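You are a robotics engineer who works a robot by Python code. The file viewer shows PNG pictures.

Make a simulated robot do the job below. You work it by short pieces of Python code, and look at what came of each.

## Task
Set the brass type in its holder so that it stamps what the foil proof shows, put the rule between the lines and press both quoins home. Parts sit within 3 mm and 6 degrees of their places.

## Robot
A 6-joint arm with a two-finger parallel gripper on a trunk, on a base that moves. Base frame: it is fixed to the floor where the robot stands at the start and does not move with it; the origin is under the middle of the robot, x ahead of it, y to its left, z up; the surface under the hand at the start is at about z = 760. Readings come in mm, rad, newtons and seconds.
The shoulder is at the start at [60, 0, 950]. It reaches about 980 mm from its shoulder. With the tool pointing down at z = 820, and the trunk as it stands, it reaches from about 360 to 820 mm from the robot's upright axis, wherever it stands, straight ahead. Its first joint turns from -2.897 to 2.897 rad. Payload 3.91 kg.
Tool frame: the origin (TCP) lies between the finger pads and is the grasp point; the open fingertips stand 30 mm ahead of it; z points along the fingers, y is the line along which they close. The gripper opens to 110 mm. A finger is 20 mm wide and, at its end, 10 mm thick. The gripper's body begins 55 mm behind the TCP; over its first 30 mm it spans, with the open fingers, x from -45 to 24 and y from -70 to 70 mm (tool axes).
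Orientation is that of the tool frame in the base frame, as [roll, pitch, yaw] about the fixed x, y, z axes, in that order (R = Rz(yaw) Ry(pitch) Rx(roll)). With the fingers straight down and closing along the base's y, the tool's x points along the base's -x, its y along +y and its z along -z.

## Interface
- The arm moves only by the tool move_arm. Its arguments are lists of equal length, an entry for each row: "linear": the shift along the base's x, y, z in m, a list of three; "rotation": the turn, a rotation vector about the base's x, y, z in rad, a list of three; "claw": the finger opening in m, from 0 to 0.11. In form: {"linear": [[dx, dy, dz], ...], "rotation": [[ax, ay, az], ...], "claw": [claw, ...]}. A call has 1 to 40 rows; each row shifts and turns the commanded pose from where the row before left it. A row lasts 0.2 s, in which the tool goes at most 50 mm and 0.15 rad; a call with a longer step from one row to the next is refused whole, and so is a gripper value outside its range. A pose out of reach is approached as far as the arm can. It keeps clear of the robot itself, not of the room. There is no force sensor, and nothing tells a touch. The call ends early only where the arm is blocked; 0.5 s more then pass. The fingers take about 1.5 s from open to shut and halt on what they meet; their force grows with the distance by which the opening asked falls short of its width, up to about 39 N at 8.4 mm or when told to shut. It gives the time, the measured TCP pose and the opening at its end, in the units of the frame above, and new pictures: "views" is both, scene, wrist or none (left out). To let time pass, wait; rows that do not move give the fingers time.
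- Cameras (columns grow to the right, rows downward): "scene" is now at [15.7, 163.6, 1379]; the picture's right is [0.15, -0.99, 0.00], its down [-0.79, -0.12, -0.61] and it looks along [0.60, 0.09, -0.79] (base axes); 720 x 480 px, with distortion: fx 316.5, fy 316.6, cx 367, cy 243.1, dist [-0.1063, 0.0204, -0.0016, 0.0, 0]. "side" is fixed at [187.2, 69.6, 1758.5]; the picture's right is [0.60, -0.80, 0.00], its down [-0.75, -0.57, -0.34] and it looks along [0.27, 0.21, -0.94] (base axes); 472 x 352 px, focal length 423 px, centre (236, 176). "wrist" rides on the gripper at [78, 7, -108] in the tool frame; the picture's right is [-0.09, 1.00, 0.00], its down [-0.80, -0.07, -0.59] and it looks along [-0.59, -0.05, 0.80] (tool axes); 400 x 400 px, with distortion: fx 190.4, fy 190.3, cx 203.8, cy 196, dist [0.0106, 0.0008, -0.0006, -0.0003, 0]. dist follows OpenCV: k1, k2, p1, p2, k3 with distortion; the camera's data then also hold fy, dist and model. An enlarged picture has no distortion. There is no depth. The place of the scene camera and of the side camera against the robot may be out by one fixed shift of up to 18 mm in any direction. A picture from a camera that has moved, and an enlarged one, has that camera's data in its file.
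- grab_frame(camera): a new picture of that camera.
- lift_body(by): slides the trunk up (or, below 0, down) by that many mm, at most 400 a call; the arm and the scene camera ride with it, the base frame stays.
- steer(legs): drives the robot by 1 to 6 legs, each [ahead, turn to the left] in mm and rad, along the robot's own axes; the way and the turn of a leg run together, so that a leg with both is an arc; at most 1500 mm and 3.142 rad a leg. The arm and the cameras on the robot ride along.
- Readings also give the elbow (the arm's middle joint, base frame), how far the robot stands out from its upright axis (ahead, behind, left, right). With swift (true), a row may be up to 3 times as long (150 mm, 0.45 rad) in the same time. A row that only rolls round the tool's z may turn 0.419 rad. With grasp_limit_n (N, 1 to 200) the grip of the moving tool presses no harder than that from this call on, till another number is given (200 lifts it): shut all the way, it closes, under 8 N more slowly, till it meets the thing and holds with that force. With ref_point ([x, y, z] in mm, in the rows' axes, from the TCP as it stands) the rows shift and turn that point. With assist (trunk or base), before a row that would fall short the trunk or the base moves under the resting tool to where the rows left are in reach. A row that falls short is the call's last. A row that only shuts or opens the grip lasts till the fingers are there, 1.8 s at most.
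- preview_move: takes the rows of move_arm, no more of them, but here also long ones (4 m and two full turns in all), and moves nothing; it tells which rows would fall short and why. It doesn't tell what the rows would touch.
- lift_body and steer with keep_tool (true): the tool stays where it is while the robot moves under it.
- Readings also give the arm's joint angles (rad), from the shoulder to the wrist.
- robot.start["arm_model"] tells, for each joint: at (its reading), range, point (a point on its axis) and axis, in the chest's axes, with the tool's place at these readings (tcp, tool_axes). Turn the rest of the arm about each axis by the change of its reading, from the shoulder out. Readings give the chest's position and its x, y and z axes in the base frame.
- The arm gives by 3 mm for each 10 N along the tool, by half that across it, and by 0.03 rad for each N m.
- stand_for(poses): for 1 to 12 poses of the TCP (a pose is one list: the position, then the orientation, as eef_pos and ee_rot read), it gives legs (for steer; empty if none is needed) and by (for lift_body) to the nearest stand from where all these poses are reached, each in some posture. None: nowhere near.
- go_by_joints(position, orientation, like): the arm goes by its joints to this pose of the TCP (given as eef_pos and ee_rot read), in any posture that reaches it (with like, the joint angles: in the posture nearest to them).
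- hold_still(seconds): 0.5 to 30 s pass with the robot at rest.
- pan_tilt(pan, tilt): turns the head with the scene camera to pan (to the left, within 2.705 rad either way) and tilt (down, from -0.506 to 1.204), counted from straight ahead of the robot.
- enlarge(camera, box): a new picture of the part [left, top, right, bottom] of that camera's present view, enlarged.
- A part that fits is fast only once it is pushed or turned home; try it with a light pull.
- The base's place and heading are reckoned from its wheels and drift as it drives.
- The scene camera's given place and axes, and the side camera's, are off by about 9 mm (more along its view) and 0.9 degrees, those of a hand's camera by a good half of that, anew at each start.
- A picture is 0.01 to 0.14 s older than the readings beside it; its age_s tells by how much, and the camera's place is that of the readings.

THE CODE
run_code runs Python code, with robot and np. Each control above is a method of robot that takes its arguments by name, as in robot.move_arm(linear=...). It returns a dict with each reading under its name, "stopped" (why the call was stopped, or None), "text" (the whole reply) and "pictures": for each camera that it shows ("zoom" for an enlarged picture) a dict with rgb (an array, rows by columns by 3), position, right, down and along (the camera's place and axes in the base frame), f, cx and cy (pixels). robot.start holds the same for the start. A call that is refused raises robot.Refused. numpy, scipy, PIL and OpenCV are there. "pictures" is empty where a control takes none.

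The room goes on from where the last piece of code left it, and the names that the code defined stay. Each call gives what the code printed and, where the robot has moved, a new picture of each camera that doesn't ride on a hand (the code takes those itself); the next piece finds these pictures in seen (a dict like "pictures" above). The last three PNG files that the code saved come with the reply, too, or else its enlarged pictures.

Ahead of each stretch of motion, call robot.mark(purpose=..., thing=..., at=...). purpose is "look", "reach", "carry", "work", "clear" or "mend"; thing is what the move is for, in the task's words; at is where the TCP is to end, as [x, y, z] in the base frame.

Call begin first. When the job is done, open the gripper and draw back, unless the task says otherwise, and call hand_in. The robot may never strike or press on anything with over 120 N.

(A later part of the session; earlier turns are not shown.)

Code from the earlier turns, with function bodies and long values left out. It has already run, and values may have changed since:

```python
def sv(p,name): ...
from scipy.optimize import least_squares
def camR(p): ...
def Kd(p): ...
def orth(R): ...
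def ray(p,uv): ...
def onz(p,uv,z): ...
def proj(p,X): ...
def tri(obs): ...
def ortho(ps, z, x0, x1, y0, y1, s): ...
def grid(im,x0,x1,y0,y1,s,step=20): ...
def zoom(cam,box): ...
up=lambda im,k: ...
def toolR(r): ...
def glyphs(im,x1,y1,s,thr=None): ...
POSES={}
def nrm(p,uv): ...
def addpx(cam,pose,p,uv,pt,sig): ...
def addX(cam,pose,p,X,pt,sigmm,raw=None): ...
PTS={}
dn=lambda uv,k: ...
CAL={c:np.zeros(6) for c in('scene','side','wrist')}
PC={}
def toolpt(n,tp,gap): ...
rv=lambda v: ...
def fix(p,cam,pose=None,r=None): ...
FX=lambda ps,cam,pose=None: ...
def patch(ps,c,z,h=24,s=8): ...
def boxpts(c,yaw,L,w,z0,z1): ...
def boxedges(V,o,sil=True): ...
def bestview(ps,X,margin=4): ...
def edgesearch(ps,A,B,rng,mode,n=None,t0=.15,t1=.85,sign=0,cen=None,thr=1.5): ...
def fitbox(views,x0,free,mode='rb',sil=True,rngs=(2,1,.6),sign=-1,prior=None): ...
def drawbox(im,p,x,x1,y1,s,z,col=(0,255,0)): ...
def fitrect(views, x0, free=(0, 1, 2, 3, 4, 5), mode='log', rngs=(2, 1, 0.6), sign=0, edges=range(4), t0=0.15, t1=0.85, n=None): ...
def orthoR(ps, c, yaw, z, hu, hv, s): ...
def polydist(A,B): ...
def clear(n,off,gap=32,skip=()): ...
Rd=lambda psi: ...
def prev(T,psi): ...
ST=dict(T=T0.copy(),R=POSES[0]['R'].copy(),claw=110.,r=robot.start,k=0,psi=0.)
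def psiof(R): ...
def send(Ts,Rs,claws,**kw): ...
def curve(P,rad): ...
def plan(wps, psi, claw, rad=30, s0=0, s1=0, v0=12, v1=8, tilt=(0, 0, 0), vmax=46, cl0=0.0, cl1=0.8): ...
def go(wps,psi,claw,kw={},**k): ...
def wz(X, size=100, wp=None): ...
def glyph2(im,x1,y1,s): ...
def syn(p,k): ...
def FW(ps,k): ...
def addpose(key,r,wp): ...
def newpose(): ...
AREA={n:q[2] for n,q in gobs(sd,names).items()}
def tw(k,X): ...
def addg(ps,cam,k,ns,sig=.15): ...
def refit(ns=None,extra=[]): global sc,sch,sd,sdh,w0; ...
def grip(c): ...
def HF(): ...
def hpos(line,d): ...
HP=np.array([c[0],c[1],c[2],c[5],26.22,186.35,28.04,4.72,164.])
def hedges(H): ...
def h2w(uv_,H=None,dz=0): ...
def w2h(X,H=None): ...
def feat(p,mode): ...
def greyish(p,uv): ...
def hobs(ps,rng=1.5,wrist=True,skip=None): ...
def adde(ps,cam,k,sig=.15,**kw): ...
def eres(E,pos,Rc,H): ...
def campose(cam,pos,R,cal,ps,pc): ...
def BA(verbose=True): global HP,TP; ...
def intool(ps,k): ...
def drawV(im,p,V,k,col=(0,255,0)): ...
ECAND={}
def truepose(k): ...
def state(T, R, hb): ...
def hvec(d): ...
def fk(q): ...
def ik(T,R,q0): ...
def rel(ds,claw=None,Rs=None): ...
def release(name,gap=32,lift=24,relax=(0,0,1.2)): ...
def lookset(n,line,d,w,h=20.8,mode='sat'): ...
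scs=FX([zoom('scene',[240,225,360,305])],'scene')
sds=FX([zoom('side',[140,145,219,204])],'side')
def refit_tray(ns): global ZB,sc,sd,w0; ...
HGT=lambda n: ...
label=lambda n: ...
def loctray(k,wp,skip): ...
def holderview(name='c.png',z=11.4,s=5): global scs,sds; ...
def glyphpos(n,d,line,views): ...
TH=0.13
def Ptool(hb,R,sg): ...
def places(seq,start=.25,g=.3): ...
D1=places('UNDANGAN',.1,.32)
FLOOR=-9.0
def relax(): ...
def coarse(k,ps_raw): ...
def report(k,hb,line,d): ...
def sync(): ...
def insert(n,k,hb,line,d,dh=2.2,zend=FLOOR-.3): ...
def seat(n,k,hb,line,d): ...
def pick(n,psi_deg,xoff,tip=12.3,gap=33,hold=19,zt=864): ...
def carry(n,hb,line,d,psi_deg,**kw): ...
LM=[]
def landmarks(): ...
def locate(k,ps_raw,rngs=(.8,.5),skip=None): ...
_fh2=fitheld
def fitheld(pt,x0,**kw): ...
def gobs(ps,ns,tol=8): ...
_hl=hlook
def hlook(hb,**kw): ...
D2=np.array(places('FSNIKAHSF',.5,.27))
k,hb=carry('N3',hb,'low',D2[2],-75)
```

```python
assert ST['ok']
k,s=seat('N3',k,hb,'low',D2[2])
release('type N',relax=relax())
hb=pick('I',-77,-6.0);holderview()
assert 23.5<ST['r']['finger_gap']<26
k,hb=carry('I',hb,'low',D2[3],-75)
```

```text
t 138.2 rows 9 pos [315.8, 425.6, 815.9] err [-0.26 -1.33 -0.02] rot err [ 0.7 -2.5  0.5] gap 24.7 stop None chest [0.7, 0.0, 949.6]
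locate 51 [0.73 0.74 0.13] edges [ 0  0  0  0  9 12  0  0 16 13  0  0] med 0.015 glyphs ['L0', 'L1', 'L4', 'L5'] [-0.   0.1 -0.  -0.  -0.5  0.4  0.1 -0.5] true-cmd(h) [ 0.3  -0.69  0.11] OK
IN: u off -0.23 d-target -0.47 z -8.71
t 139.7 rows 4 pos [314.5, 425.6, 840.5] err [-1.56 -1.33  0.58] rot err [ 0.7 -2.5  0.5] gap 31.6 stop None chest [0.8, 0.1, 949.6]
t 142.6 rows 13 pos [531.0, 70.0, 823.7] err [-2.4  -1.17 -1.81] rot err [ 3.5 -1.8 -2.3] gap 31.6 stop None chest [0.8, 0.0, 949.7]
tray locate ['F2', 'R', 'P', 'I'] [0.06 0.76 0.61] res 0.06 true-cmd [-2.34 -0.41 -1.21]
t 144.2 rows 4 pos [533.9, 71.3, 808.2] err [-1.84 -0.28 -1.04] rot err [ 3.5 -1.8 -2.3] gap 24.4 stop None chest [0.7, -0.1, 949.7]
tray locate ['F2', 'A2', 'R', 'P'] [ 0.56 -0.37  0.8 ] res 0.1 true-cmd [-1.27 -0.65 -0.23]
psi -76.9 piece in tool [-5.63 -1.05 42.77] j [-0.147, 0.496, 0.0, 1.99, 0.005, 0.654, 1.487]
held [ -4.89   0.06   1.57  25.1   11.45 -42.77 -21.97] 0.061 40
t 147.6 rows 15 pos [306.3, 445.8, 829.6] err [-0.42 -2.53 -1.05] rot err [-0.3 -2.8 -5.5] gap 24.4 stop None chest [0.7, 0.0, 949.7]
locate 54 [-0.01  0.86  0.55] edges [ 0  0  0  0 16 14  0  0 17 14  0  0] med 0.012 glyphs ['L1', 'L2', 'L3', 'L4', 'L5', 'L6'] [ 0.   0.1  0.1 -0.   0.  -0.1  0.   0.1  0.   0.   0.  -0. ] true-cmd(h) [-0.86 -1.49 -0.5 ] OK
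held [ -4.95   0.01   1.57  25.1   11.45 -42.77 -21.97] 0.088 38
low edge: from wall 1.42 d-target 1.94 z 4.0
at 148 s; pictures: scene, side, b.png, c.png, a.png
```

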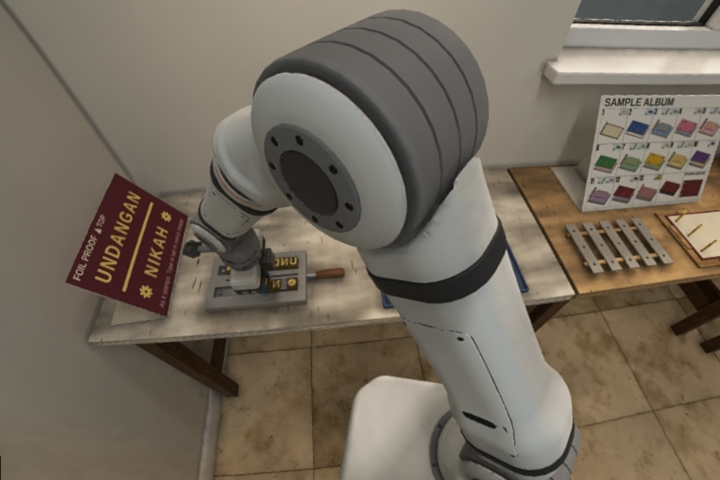

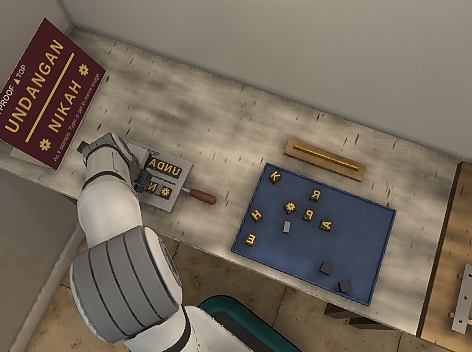

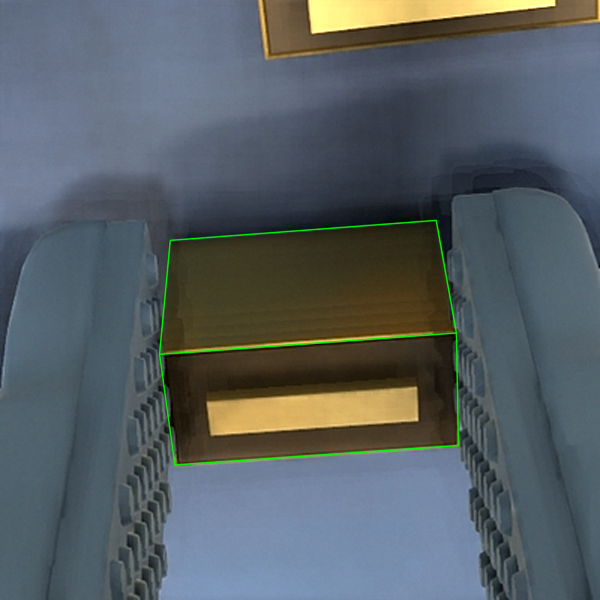

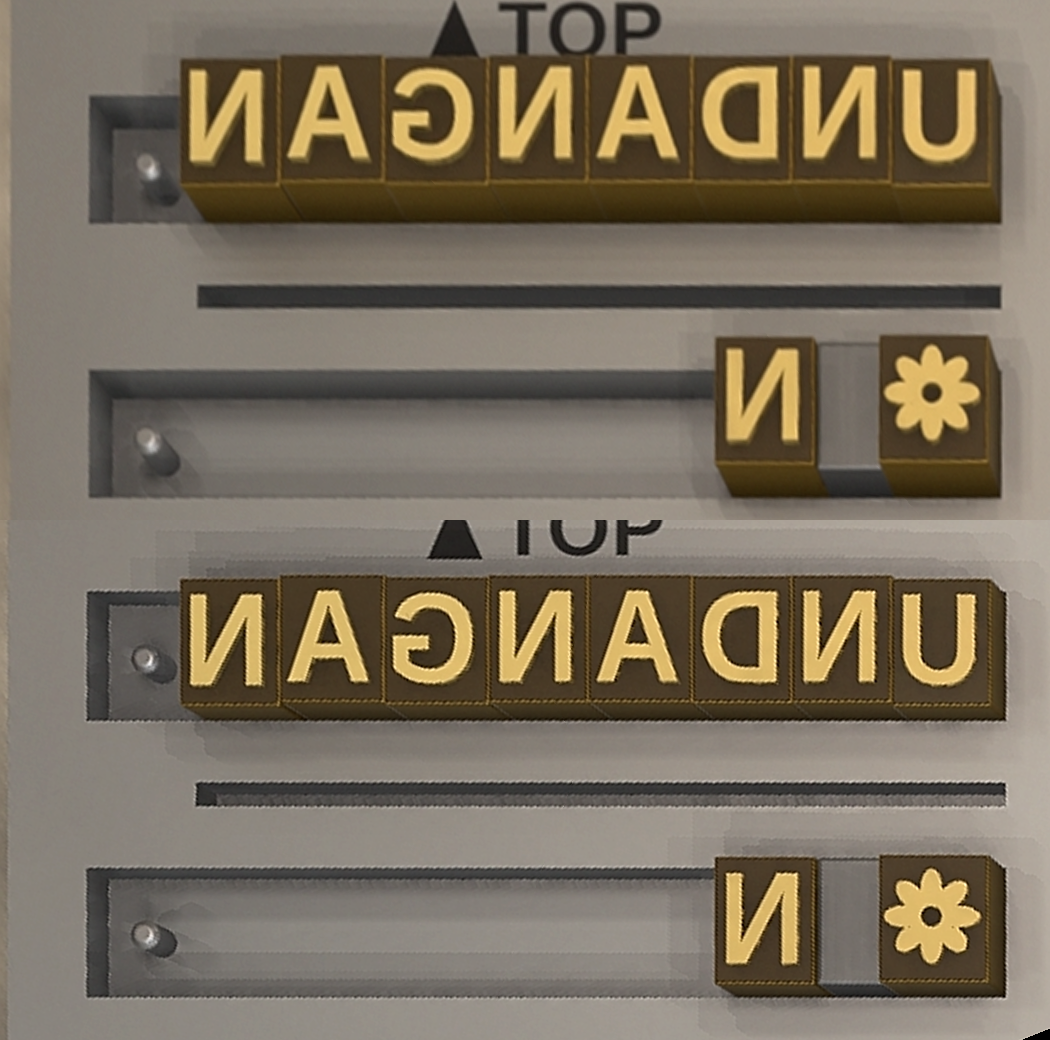

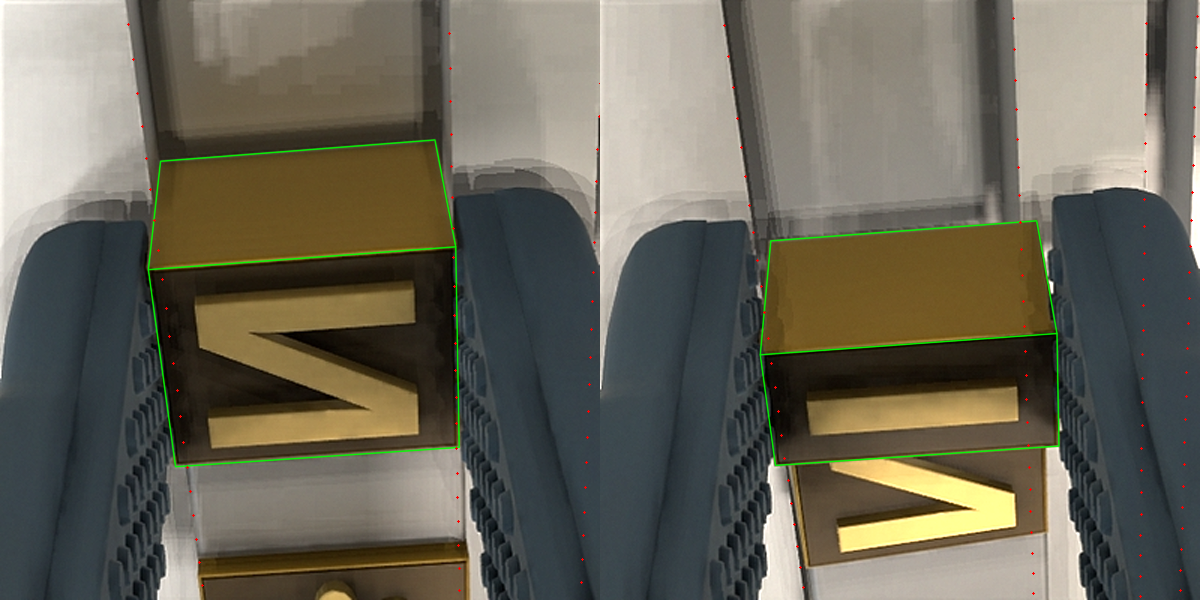

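```python
assert ST['ok']
k,s=seat('I',k,hb,'low',D2[3])
release('type I',relax=relax())
hb=pick('K',78,-2.0);holderview()
assert 23.5<ST['r']['finger_gap']<26
k,hb=carry('K',hb,'low',D2[4],-75)
```

```text
t 149.7 rows 9 pos [310.6, 446.7, 816.3] err [-1.28 -0.99  0.62] rot err [ 6.7 -1.9 -3.5] gap 24.4 stop None chest [0.7, 0.0, 949.6]
locate 55 [0.28 0.53 0.19] edges [ 0  0  0  0  9 11  0  0 16 13  0  0] med 0.014 glyphs ['L1', 'L2', 'L6'] [ 0.   0.1  0.1 -0.   0.  -0. ] true-cmd(h) [-1.08 -0.18  0.8 ] OK
IN: u off -0.08 d-target 1.52 z -8.42
t 150.2 rows 1 pos [312.2, 445.1, 815.7] err [-0.08 -1.12  0.6 ] rot err [ 6.7 -1.9 -3.5] gap 24.4 stop None chest [0.7, -0.1, 949.6]
locate 56 [-1.05  1.1   0.36] edges [ 0  0  0  0  9 12  0  0 14 11  0  0] med 0.015 glyphs ['L1', 'L2'] [ 0.   0.   0.1 -0.1] true-cmd(h) [-1.1   0.29  0.96] OK
NOW: u off -0.11 d-target 0.48 z -8.84
t 151.6 rows 4 pos [311.7, 446.3, 839.2] err [-0.58  0.08 -0.26] rot err [ 6.7 -1.9 -3.5] gap 32.4 stop None chest [0.7, 0.0, 949.6]
t 156.5 rows 22 pos [514.8, 210.2, 826.2] err [-1.17  0.94  0.69] rot err [-5.   0.5 -6.1] gap 32.4 stop None chest [0.6, -0.1, 949.7]
tray locate ['K', 'F2', 'H'] [-0.41  0.15 -0.8 ] res 0.07 true-cmd [-1.58  1.09 -0.11]
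t 158.3 rows 4 pos [517.5, 207.7, 808.9] err [-0.04 -0.47  0.32] rot err [-1.   4.9 -2.1] gap 24.8 stop None chest [0.7, -0.1, 949.7]
tray locate ['F2', 'H'] [-0.78  0.01 -0.37] res 0.05 true-cmd [-0.82 -0.46 -0.05]
psi 78.2 piece in tool [-3.43  0.93 42.32] j [-0.426, 0.538, 0.0, 1.913, 0.0, 0.695, -0.937]
held [ -3.89  -0.06   1.57  25.1   19.75 -42.31 -21.51] 0.081 39
t 163.4 rows 23 pos [302.8, 463.1, 831.4] err [0.07 0.44 1.21] rot err [1.6 1.9 0.5] gap 24.8 stop None chest [0.7, 0.1, 949.7]
locate 59 [-0.25  0.4   0.73] edges [ 0  0  0  0 18 23  0  0 16 16  0  2] med 0.01 glyphs ['L2', 'L3', 'L4', 'L5', 'L6'] [-0.   0.1  0.  -0.  -0.   0.1 -0.   0.1  0.   0.1] true-cmd(h) [0.04 0.86 1.94] OK
held [ -3.96   0.06   1.57  25.1   19.75 -42.31 -21.51] 0.123 40
low edge: from wall 2.07 d-target 4.34 z 6.43
at 163 s; pictures: scene, side, b.png, c.png, a.png
```

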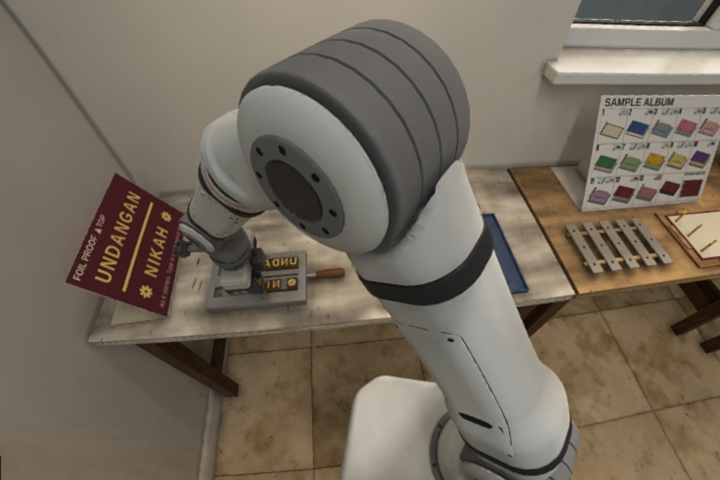

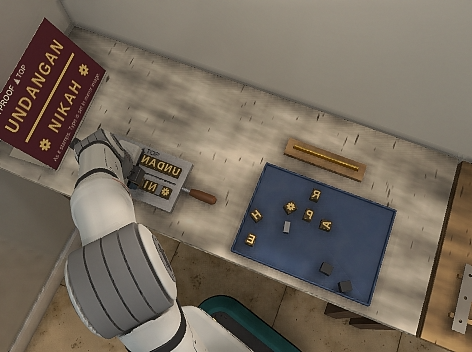

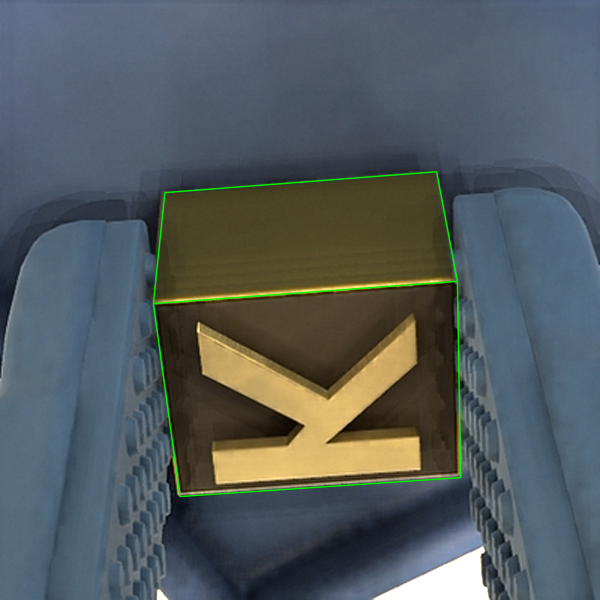

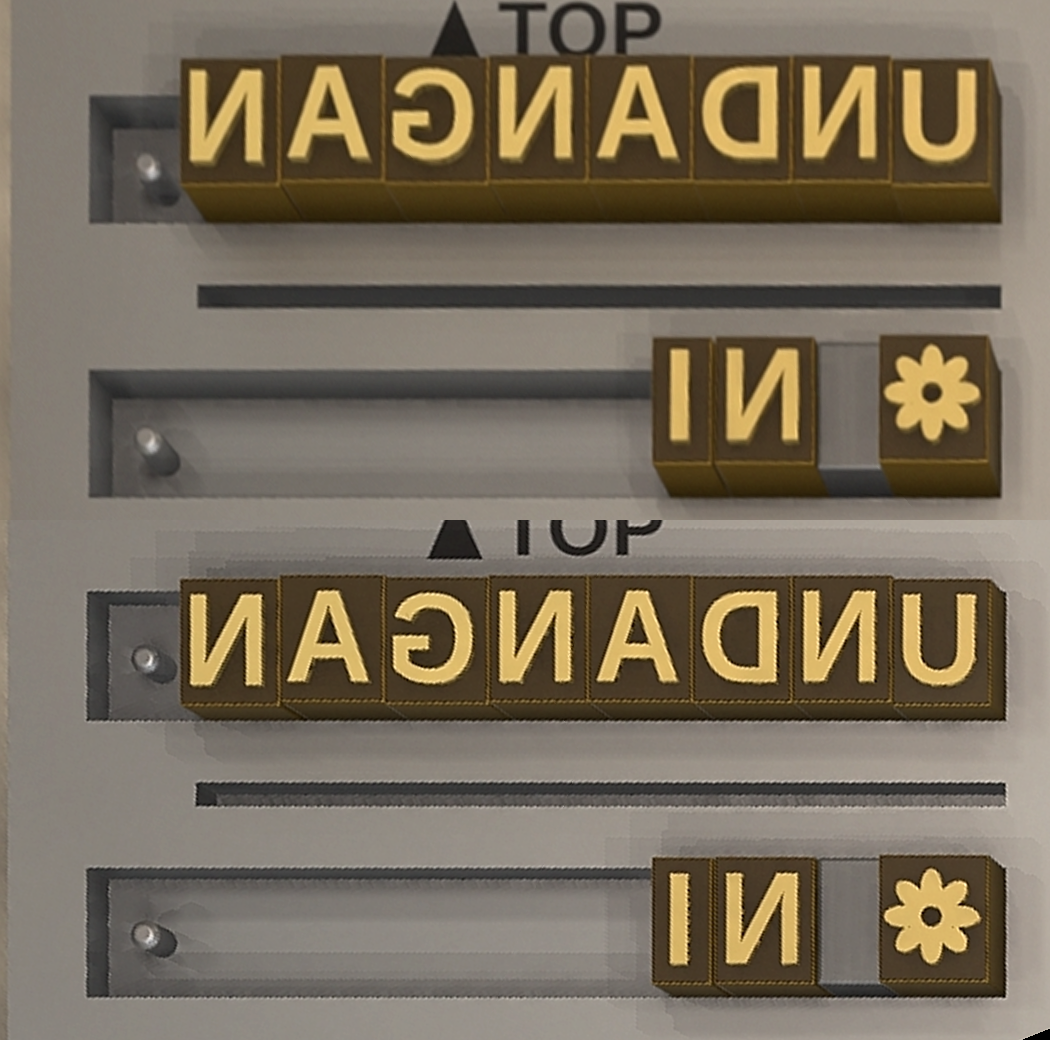

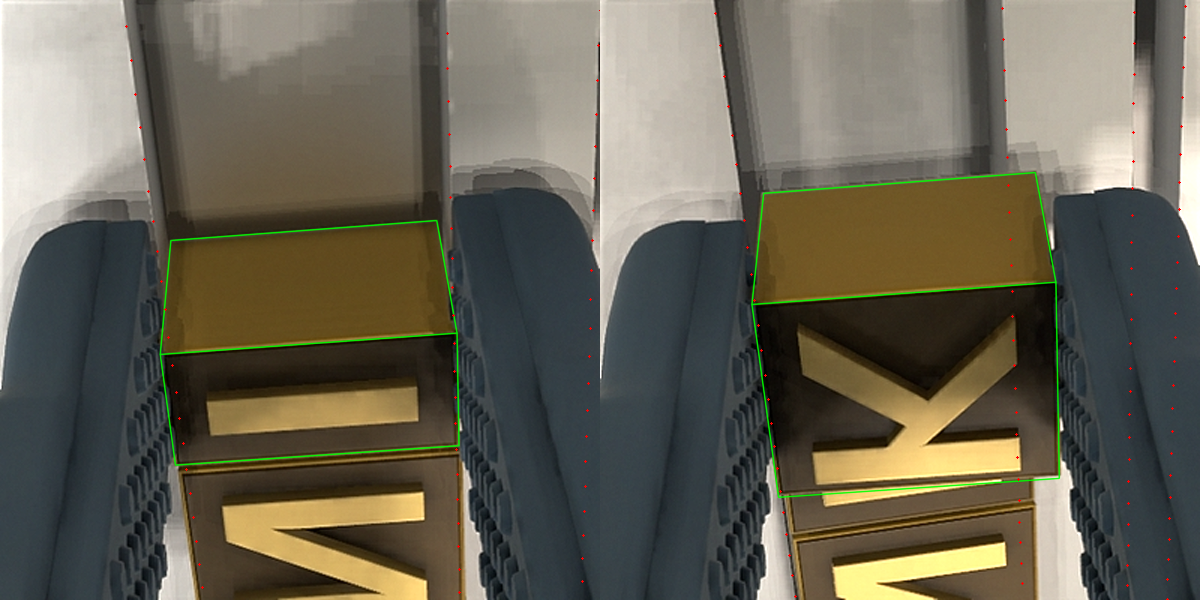

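```python
def seat(n,k,hb,line,d,tol=1.6):
    k,s,a=insert(n,k,hb,line,d);sg=1 if line=='up' else -1
    assert s[2]<-4 and abs(s[0]-sg*HP[6])<1, 'not in'
    dv=s[1]+HP[5]/2-d
    if s[2]>FLOOR+1.3 or dv>tol:
        rel([[0,-dv if dv>.5 else 0,min(0,FLOOR-s[2])]]);k,h2,s,a=hlook(hb,fit=False);print('NOW: u off',round(s[0]-sg*HP[6],2),'d-target',round(s[1]+HP[5]/2-d,2),'z',round(s[2],2))
    assert s[2]<FLOOR+1.6
    return k,s
assert ST['ok']
k,s=seat('K',k,hb,'low',D2[4])
release('type K',relax=relax())
hb=pick('A2',17,-2.0);holderview()
assert 23.5<ST['r']['finger_gap']<26
k,hb=carry('A2',hb,'low',D2[5],-75)
```

```text
t 165.4 rows 9 pos [306.3, 459.8, 815.1] err [-1.4   0.28  1.34] rot err [-0.  -3.7  0.5] gap 24.8 stop None chest [0.6, -0.2, 949.7]
locate 60 [0.82 0.31 0.21] edges [ 1  1  0  0  9 12  0  0 18 15  0  2] med 0.015 glyphs ['L2', 'L3', 'L6', 'L7'] [ 0.1  0.1 -0.3 -0.3 -0.3  0.4  0.1  0. ] true-cmd(h) [-0.41  0.72  1.55] OK
IN: u off -0.31 d-target -0.19 z -9.11
t 167.0 rows 4 pos [306.0, 459.3, 839.9] err [-1.7  -0.22  1.19] rot err [-0.5  5.7  1.5] gap 31.7 stop None chest [0.6, 0.0, 949.6]
t 170.7 rows 16 pos [490.8, 50.2, 826.1] err [1.85 1.52 0.59] rot err [ 0.5  7.5 -1.4] gap 31.7 stop None chest [0.8, -0.1, 949.7]
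tray locate ['F2', 'A2'] [-0.92 -0.34 -1.3 ] res 0.06 true-cmd [ 0.93  1.18 -0.72]
t 172.6 rows 4 pos [487.8, 46.6, 809.2] err [-0.22 -0.91  0.26] rot err [-0.2  6.2 -1.4] gap 24.6 stop None chest [0.7, -0.1, 949.7]
tray locate ['F2', 'P'] [-0.75 -0.13  0.05] res 0.05 true-cmd [-0.97 -1.04  0.31]
psi 16.9 piece in tool [-4.7   1.49 43.01] j [-0.108, 0.412, 0.0, 2.143, 0.0, 0.592, -0.185]
held [ -4.54  -0.02   1.57  25.1   20.5  -43.01 -22.21] 0.087 40
t 176.5 rows 17 pos [296.1, 481.1, 830.9] err [-1.02 -1.84  0.02] rot err [ 3.6 -1.7  0.5] gap 24.6 stop None chest [0.6, 0.0, 949.7]
locate 63 [-0.13  1.47 -0.52] edges [ 5  5  0  8 16 16  0  8 13 11  0  2] med 0.012 glyphs ['L3', 'L4', 'L5', 'L6', 'L7'] [ 0.  -0.  -0.   0.1 -0.   0.1 -0.   0.1  0.   0.1] true-cmd(h) [-1.21 -0.05 -0.5 ] OK
held [ -4.68  -0.02   1.57  25.1   20.5  -43.01 -22.21] 0.079 39
low edge: from wall 1.12 d-target 3.44 z 3.97
at 176 s; pictures: scene, side, b.png, c.png, a.png
```

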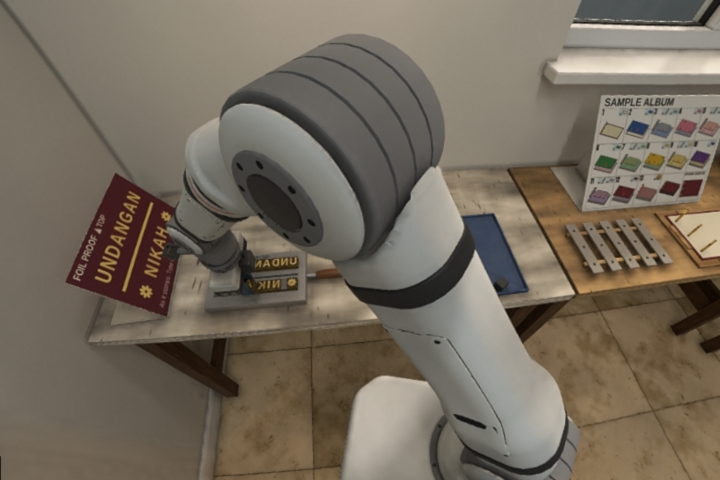

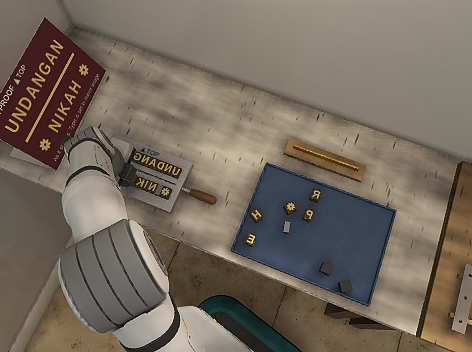

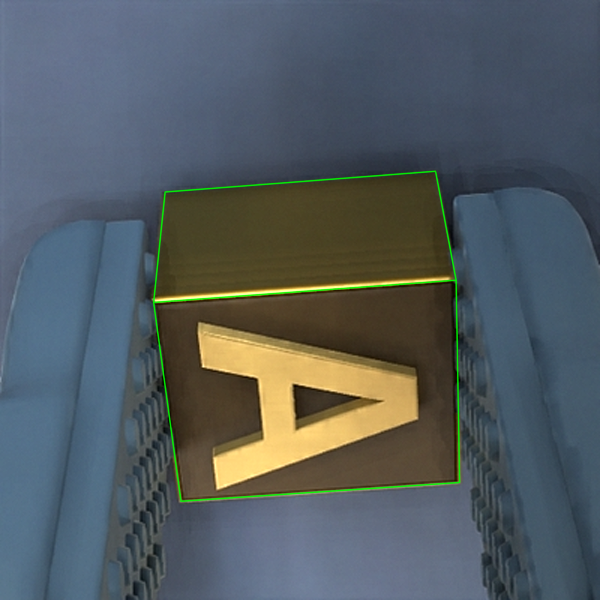

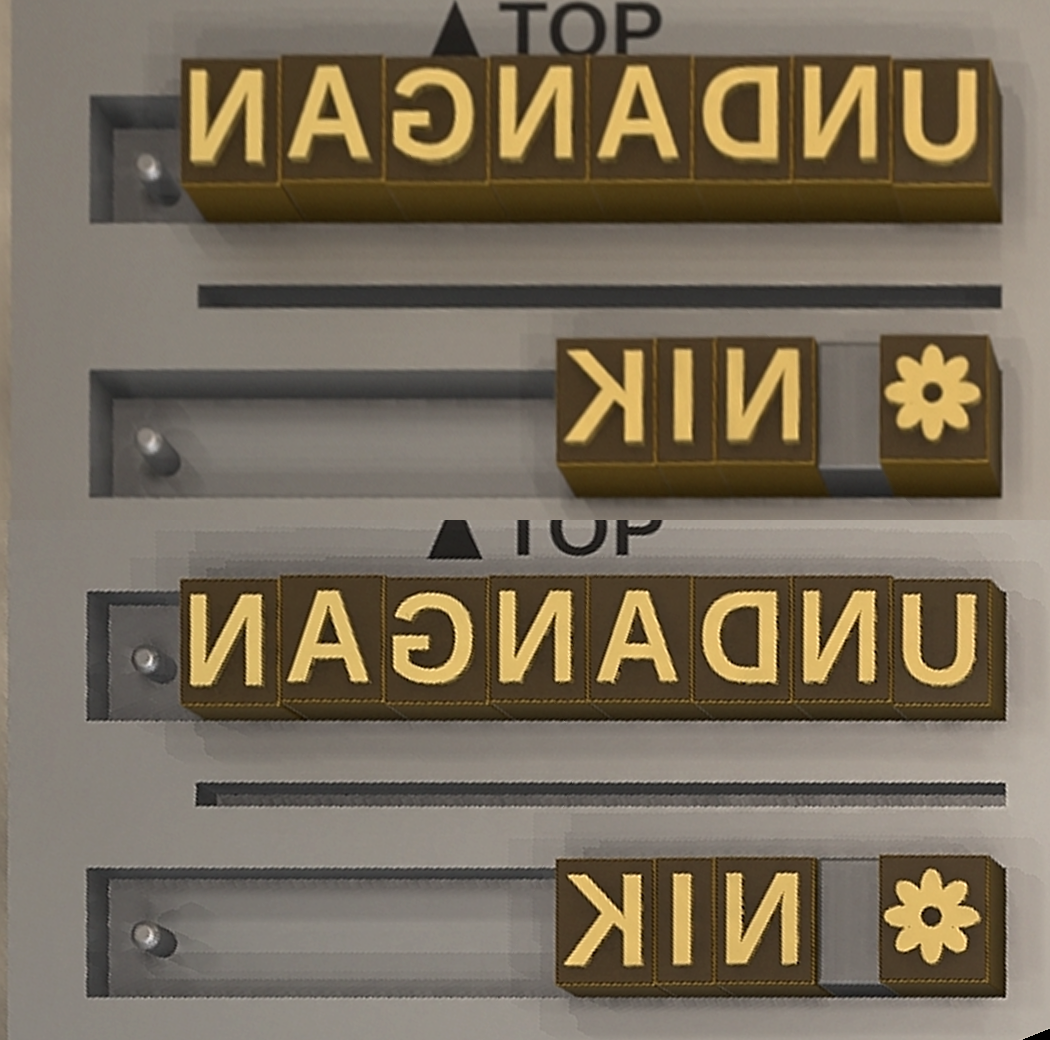

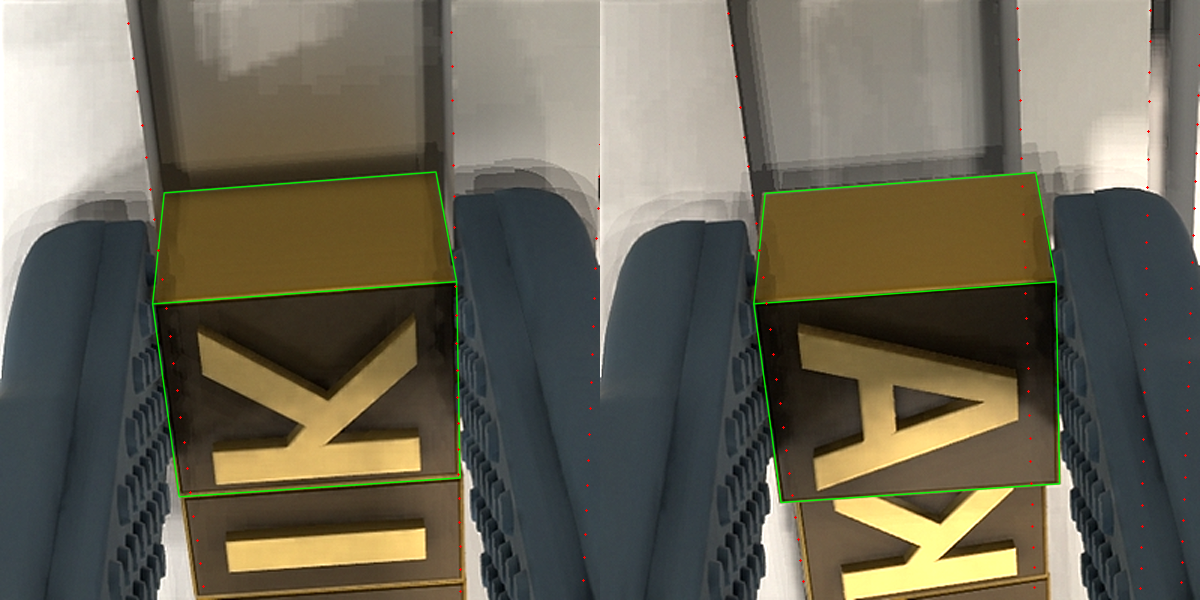

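```python
assert ST['ok']
k,s=seat('A2',k,hb,'low',D2[5])
release('type A',relax=relax())
hb=pick('H',-16,-2.0);holderview()
assert 23.5<ST['r']['finger_gap']<26
k,hb=carry('H',hb,'low',D2[6],-75)
```

```text
t 178.6 rows 9 pos [302.3, 480.8, 816.3] err [-0.8  -0.25  0.38] rot err [ 3.8 -2.7  1.5] gap 24.6 stop None chest [0.6, 0.0, 949.6]
locate 64 [-0.11  0.01  0.04] edges [ 5  5  0  8 15 16  0  8 14 11  0  2] med 0.011 glyphs ['L3', 'L4'] [ 0.   0.1 -0.1  0.1] true-cmd(h) [-0.94  0.02  0.41] OK
IN: u off 0.44 d-target 0.11 z -8.79
t 180.1 rows 4 pos [303.8, 482.5, 840.5] err [0.7  1.45 0.58] rot err [2.5 2.3 1.5] gap 31.7 stop None chest [0.7, 0.0, 949.6]
t 182.9 rows 12 pos [409.1, 190.7, 825.6] err [-1.24 -1.21  0.09] rot err [-3.2  1.9 -0.5] gap 31.7 stop None chest [0.6, -0.1, 949.7]
tray locate ['E', 'H'] [-0.46  0.92  0.21] res 0.08 true-cmd [-1.7  -0.29  0.29]
t 184.8 rows 4 pos [411.3, 190.8, 808.2] err [-0.74 -1.4  -0.14] rot err [-2.7  3.9 -0.5] gap 24.9 stop None chest [0.7, -0.1, 949.7]
tray locate ['E'] [ 0.55  0.46 -0.09] res 0.02 true-cmd [-0.19 -0.94 -0.23]
psi -15.6 piece in tool [-0.42  0.38 41.89] j [-0.499, 0.361, 0.0, 2.236, -0.003, 0.548, 0.775]
held [ -0.37  -0.04   1.57  25.1   19.75 -41.89 -21.09] 0.093 40
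t 187.8 rows 13 pos [290.8, 497.9, 829.9] err [-2.15 -0.72  0.13] rot err [ 2.   4.1 -2.4] gap 24.9 stop None chest [0.7, 0.1, 949.7]
locate 67 [ 1.    0.47 -0.45] edges [ 5  4  0  8 12 12  0  8 10  7  0  2] med 0.012 glyphs ['L4', 'L5', 'L6', 'L7'] [-0.   0.1 -0.   0.1 -0.   0.1 -0.   0.1] true-cmd(h) [-1.17  0.07 -0.32] OK
held [ -0.44   0.04   1.57  25.1   19.75 -41.89 -21.09] 0.09 39
low edge: from wall 0.85 d-target 3.62 z 4.19
at 188 s; pictures: scene, side, b.png, c.png, a.png
```

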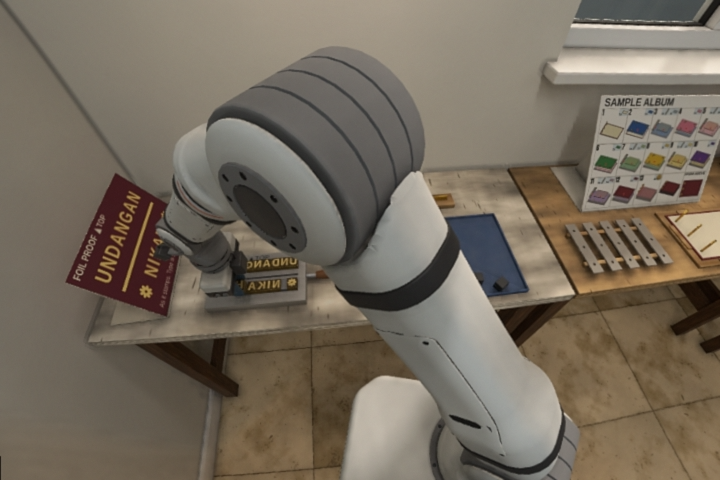

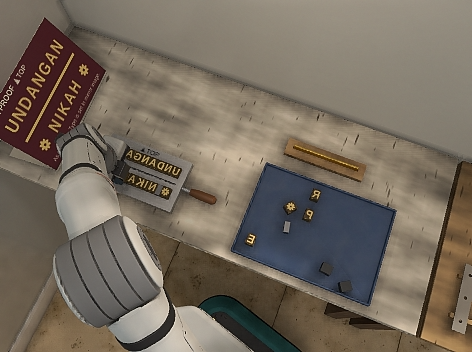

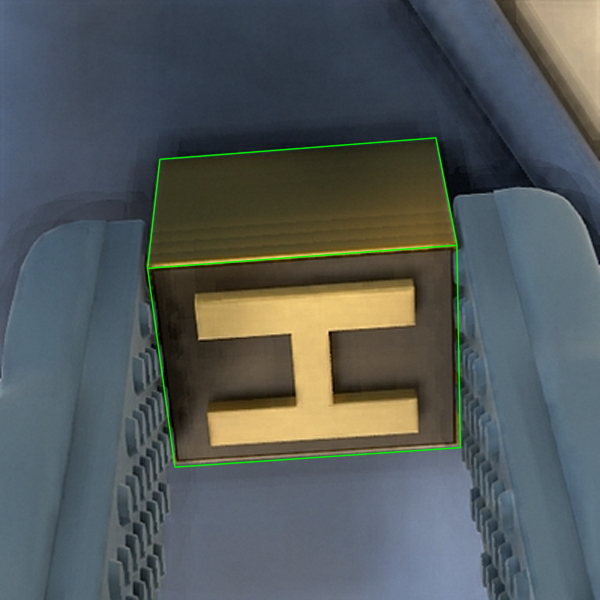

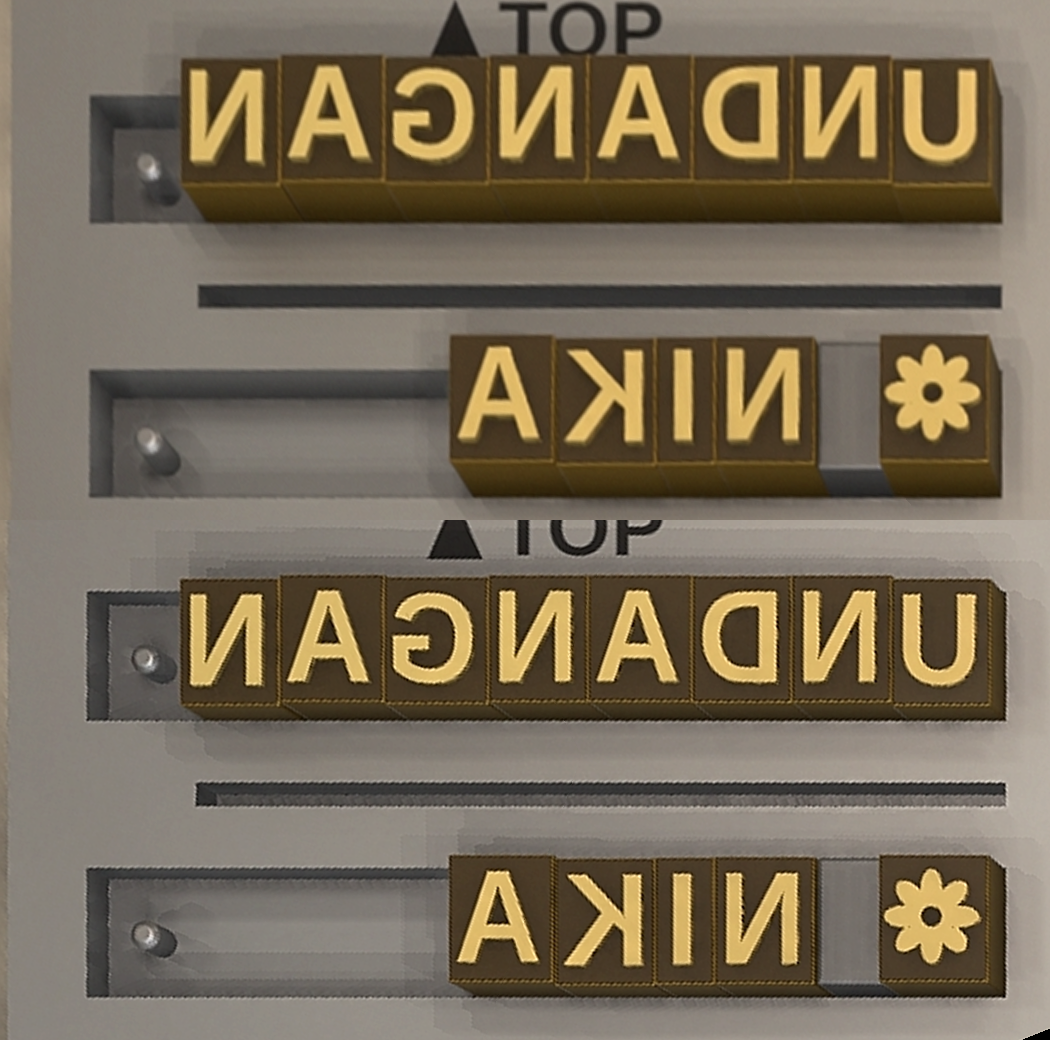

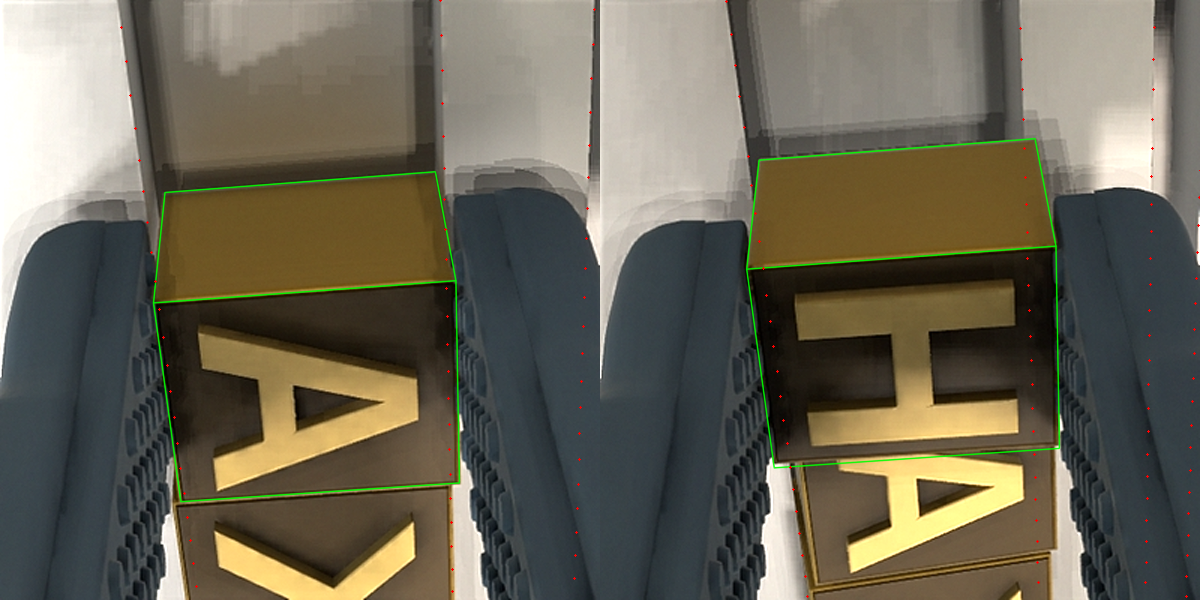

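```python
assert ST['ok']
k,s=seat('H',k,hb,'low',D2[6])
release('type H',relax=relax())
hb=pick('S2',-64,-5.4,tip=11.2);holderview()
assert 23.5<ST['r']['finger_gap']<26
k,hb=carry('S2',hb,'low',D2[7],-75)
```

```text
t 189.8 rows 9 pos [297.6, 497.0, 814.9] err [-1.2   0.45  0.21] rot err [ 3.1  0.2 -5.5] gap 24.9 stop None chest [0.6, 0.0, 949.7]
locate 68 [-0.29 -0.57  0.91] edges [ 5  4  0  8 11 11  0  8 11  7  0  2] med 0.014 glyphs ['L4'] [0.  0.1] true-cmd(h) [-1.48  0.29  1.12] OK
IN: u off -0.34 d-target 0.3 z -8.19
t 191.3 rows 4 pos [297.2, 494.6, 839.0] err [-1.6  -1.95 -0.21] rot err [ 3.1  0.2 -5.5] gap 31.8 stop None chest [0.7, 0.1, 949.6]
t 194.3 rows 13 pos [430.2, 121.0, 826.0] err [ 0.04 -2.72  0.49] rot err [ 2.9  5.4 -4.6] gap 31.8 stop None chest [0.6, -0.2, 949.7]
tray locate ['E', 'R'] [-1.13  0.23  0.04] res 0.04 true-cmd [-1.08 -2.49  0.53]
t 196.0 rows 4 pos [430.0, 125.0, 806.6] err [-1.24 -1.21 -0.5 ] rot err [ 3.8  3.6 -4.6] gap 24.5 stop None chest [0.7, -0.1, 949.7]
tray locate ['F2'] [ 0.16 -0.29  0.23] res 0.01 true-cmd [-1.08 -1.5  -0.27]
psi -64.1 piece in tool [-6.46 -0.32 40.59] j [-0.321, 0.351, 0.0, 2.265, 0.009, 0.529, 1.436]
held [ -6.44  -0.43   1.57  25.1   12.75 -40.59 -22.59] 0.085 31
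t 199.4 rows 15 pos [286.3, 517.2, 828.6] err [-0.46 -3.15  0.17] rot err [ 0.2 -0.6 -2.5] gap 24.5 stop None chest [0.8, -0.1, 949.7]
locate 71 [-0.27  0.36  0.98] edges [5 4 0 8 9 9 0 8 7 4 0 2] med 0.013 glyphs ['L5', 'L6', 'L7'] [0.  0.2 0.  0.1 0.  0.1] true-cmd(h) [-1.45 -2.5   1.16] OK
held [ -6.46   0.1    1.57  25.1   12.75 -40.58 -22.58] 0.108 38
low edge: from wall 0.19 d-target 0.98 z 5.6
at 199 s; pictures: scene, side, b.png, c.png, a.png
```

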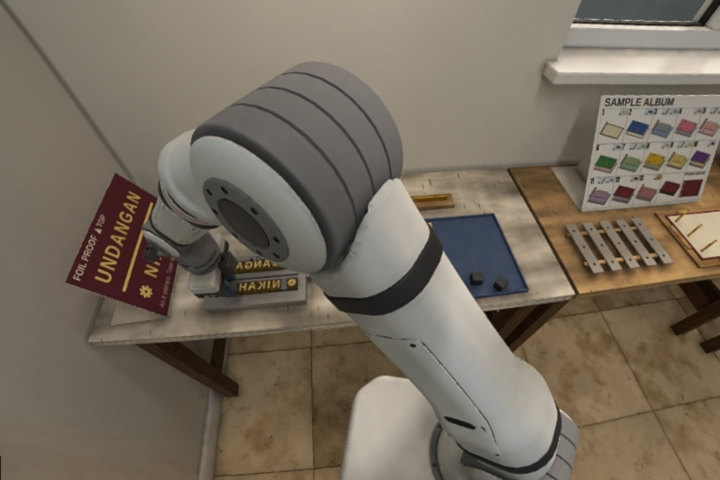

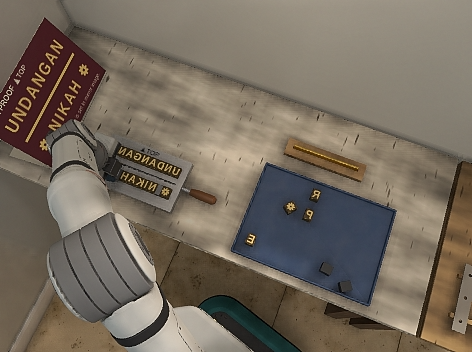

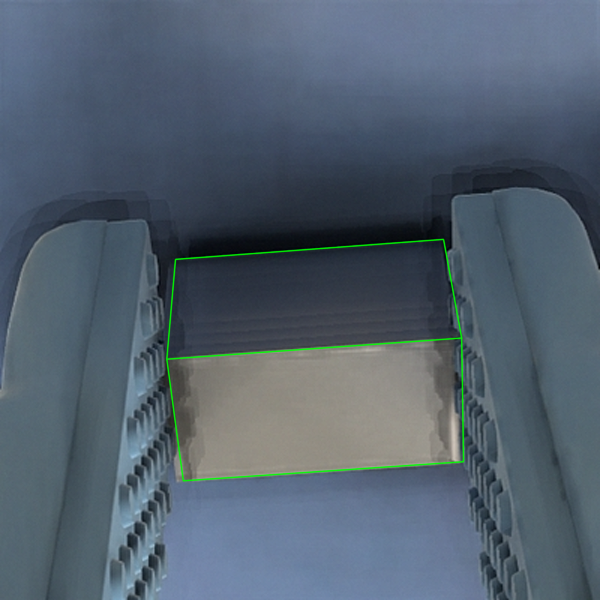

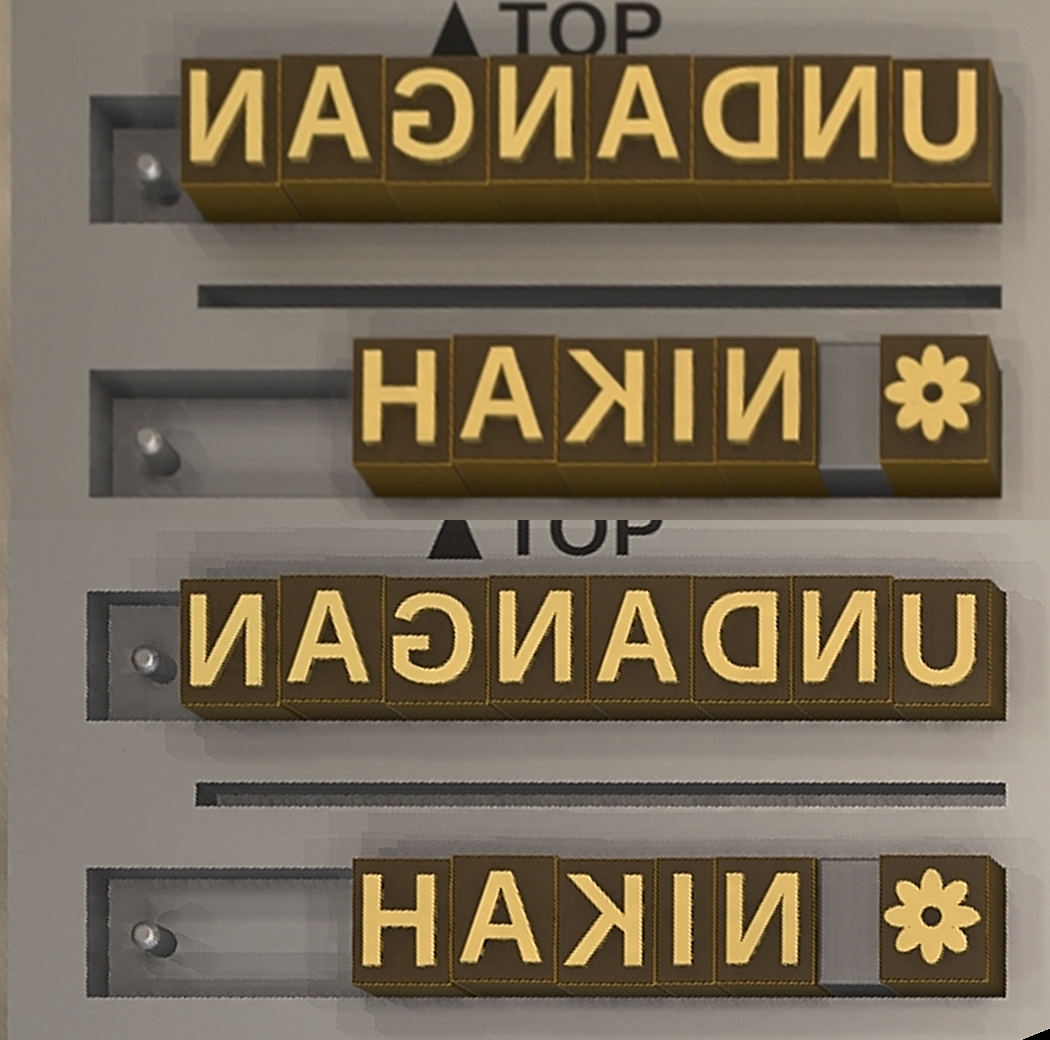

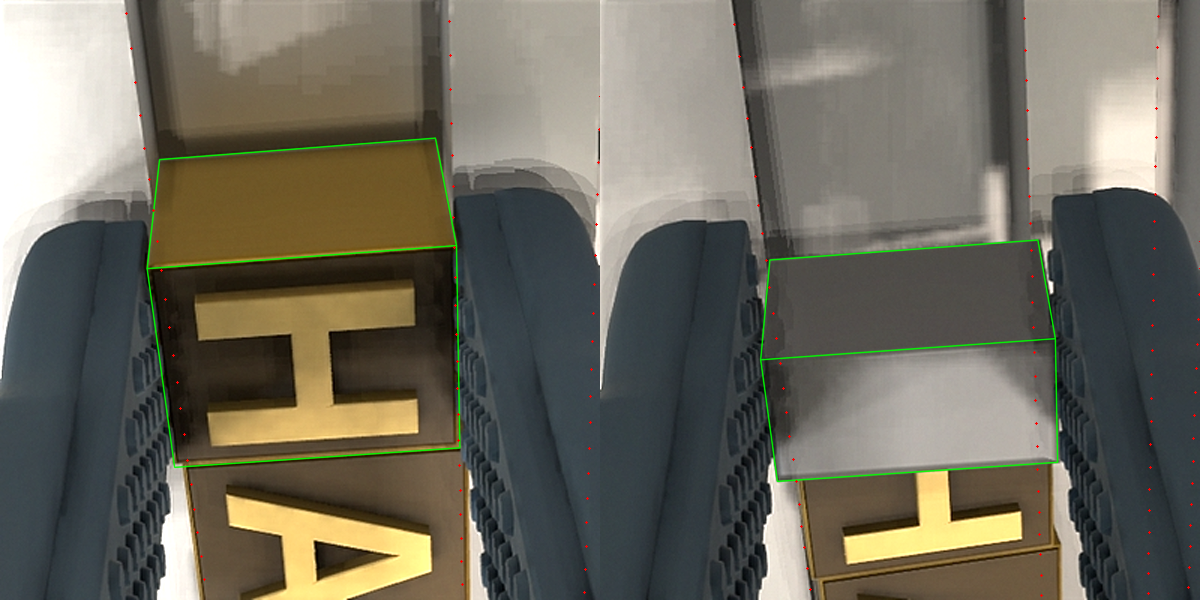

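```python
def insert(n,k,hb,line,d,dh=2.2,zend=FLOOR-.3):
    sg=1 if line=='up' else -1;Tt,Rt=truepose(k);e=.8*(Tt-ST['T']);e[2]=.75*e[2]+.4*.5;Pt=Ptool(hb,Rt,sg);uw=HP[6]+HP[4]/2;Ts=[];Rs=[]
    for th,du,dv,z in[(TH,-2.3,dh+.5,.8),(TH,-2.3,dh,-2.4),(TH,-.8,dh,-2.7),(TH,.5,dh,-2.8),(TH/2,.5,dh,-2.8),(0,.3,dh,-3.8),(0,-.55,dh*.5,-6.5),(0,-.55,0,zend+1.5),(0,-.55,0,zend)]:
        R=rv(hvec([0,sg*th,0]))@Rd(ST['psi']);Ts.append(h2w([sg*(uw+du),d+dv-HP[5]/2],dz=z)-R@Pt-e);Rs.append(R)
    send(Ts,Rs,[ST['claw']]*len(Ts))
    k,h2,s,a=hlook(hb,fit=False);print('IN: u off',round(s[0]-sg*HP[6],2),'d-target',round(s[1]+HP[5]/2-d,2),'z',round(s[2],2))
    return k,s,a
assert ST['ok']
k,s=seat('S2',k,hb,'low',D2[7])
release('space',relax=relax())
hb=pick('F2',-112,-1.5);holderview()
assert 23.5<ST['r']['finger_gap']<26
k,hb=carry('F2',hb,'low',D2[8]-.2,-75)
```

```text
t 201.7 rows 9 pos [290.6, 519.1, 814.0] err [-1.67 -1.21  1.5 ] rot err [ 2.6 -2.  -2.5] gap 24.5 stop None chest [0.7, 0.0, 949.6]
locate 72 [0.43 0.46 0.6 ] edges [5 3 0 7 6 6 0 8 6 2 0 2] med 0.017 glyphs ['L5', 'L6'] [-0.   0.2 -0.1  0.1] true-cmd(h) [-1.39 -0.39  2.09] OK
IN: u off -0.19 d-target 1.67 z -8.11
t 202.1 rows 1 pos [291.2, 517.8, 814.7] err [-1.51 -0.9   3.08] rot err [ 2.6 -2.  -2.5] gap 24.5 stop None chest [0.7, -0.1, 949.6]
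locate 73 [ 0.15 -0.13 -0.87] edges [5 3 0 8 6 8 0 8 6 3 0 2] med 0.013 glyphs ['L5', 'L6'] [ 0.   0.2 -0.2 -0.1] true-cmd(h) [-1.59 -0.64  2.21] OK
NOW: u off -0.36 d-target -0.2 z -8.89
t 203.6 rows 4 pos [292.7, 518.6, 837.9] err [-0.01 -0.1   0.67] rot err [ 2.6 -2.  -2.5] gap 32.5 stop None chest [0.7, 0.1, 949.6]
t 206.6 rows 13 pos [477.1, 137.8, 828.1] err [ 0.07 -2.48  2.59] rot err [-1.6  1.3  0.2] gap 32.5 stop None chest [0.7, -0.1, 949.7]
tray locate ['F2', 'E', 'R'] [-0.35  1.15 -0.69] res 0.11 true-cmd [-0.27 -1.33  1.89]
t 208.6 rows 4 pos [476.2, 141.3, 809.2] err [-1.1  -0.31  1.82] rot err [-0.9  3.2  0.2] gap 24.9 stop None chest [0.7, -0.1, 949.7]
tray locate ['E', 'R'] [ 0.42  0.56 -0.6 ] res 0.02 true-cmd [-0.68  0.25  1.22]
psi -112.3 piece in tool [-2.72  1.08 42.39] j [-0.328, 0.429, 0.0, 2.114, 0.0, 0.602, 2.285]
held [ -2.47   0.02   1.57  25.1   21.7  -42.39 -21.59] 0.154 39
t 212.0 rows 15 pos [281.0, 534.6, 831.2] err [-2.45  1.35  0.93] rot err [-0.9  3.3 -3.5] gap 24.9 stop None chest [0.7, 0.0, 949.6]
locate 76 [ 0.41 -1.13 -0.6 ] edges [5 4 0 8 5 7 0 8 4 2 0 2] med 0.024 glyphs ['L6', 'L7'] [ 0.   0.2 -0.   0.1] true-cmd(h) [-1.91  0.75  0.33] OK
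held [ -2.59   0.05   1.57  25.1   21.7  -42.39 -21.59] 0.112 40
low edge: from wall 0.11 d-target 4.15 z 4.84
at 212 s; pictures: scene, side, b.png, c.png, a.png
```

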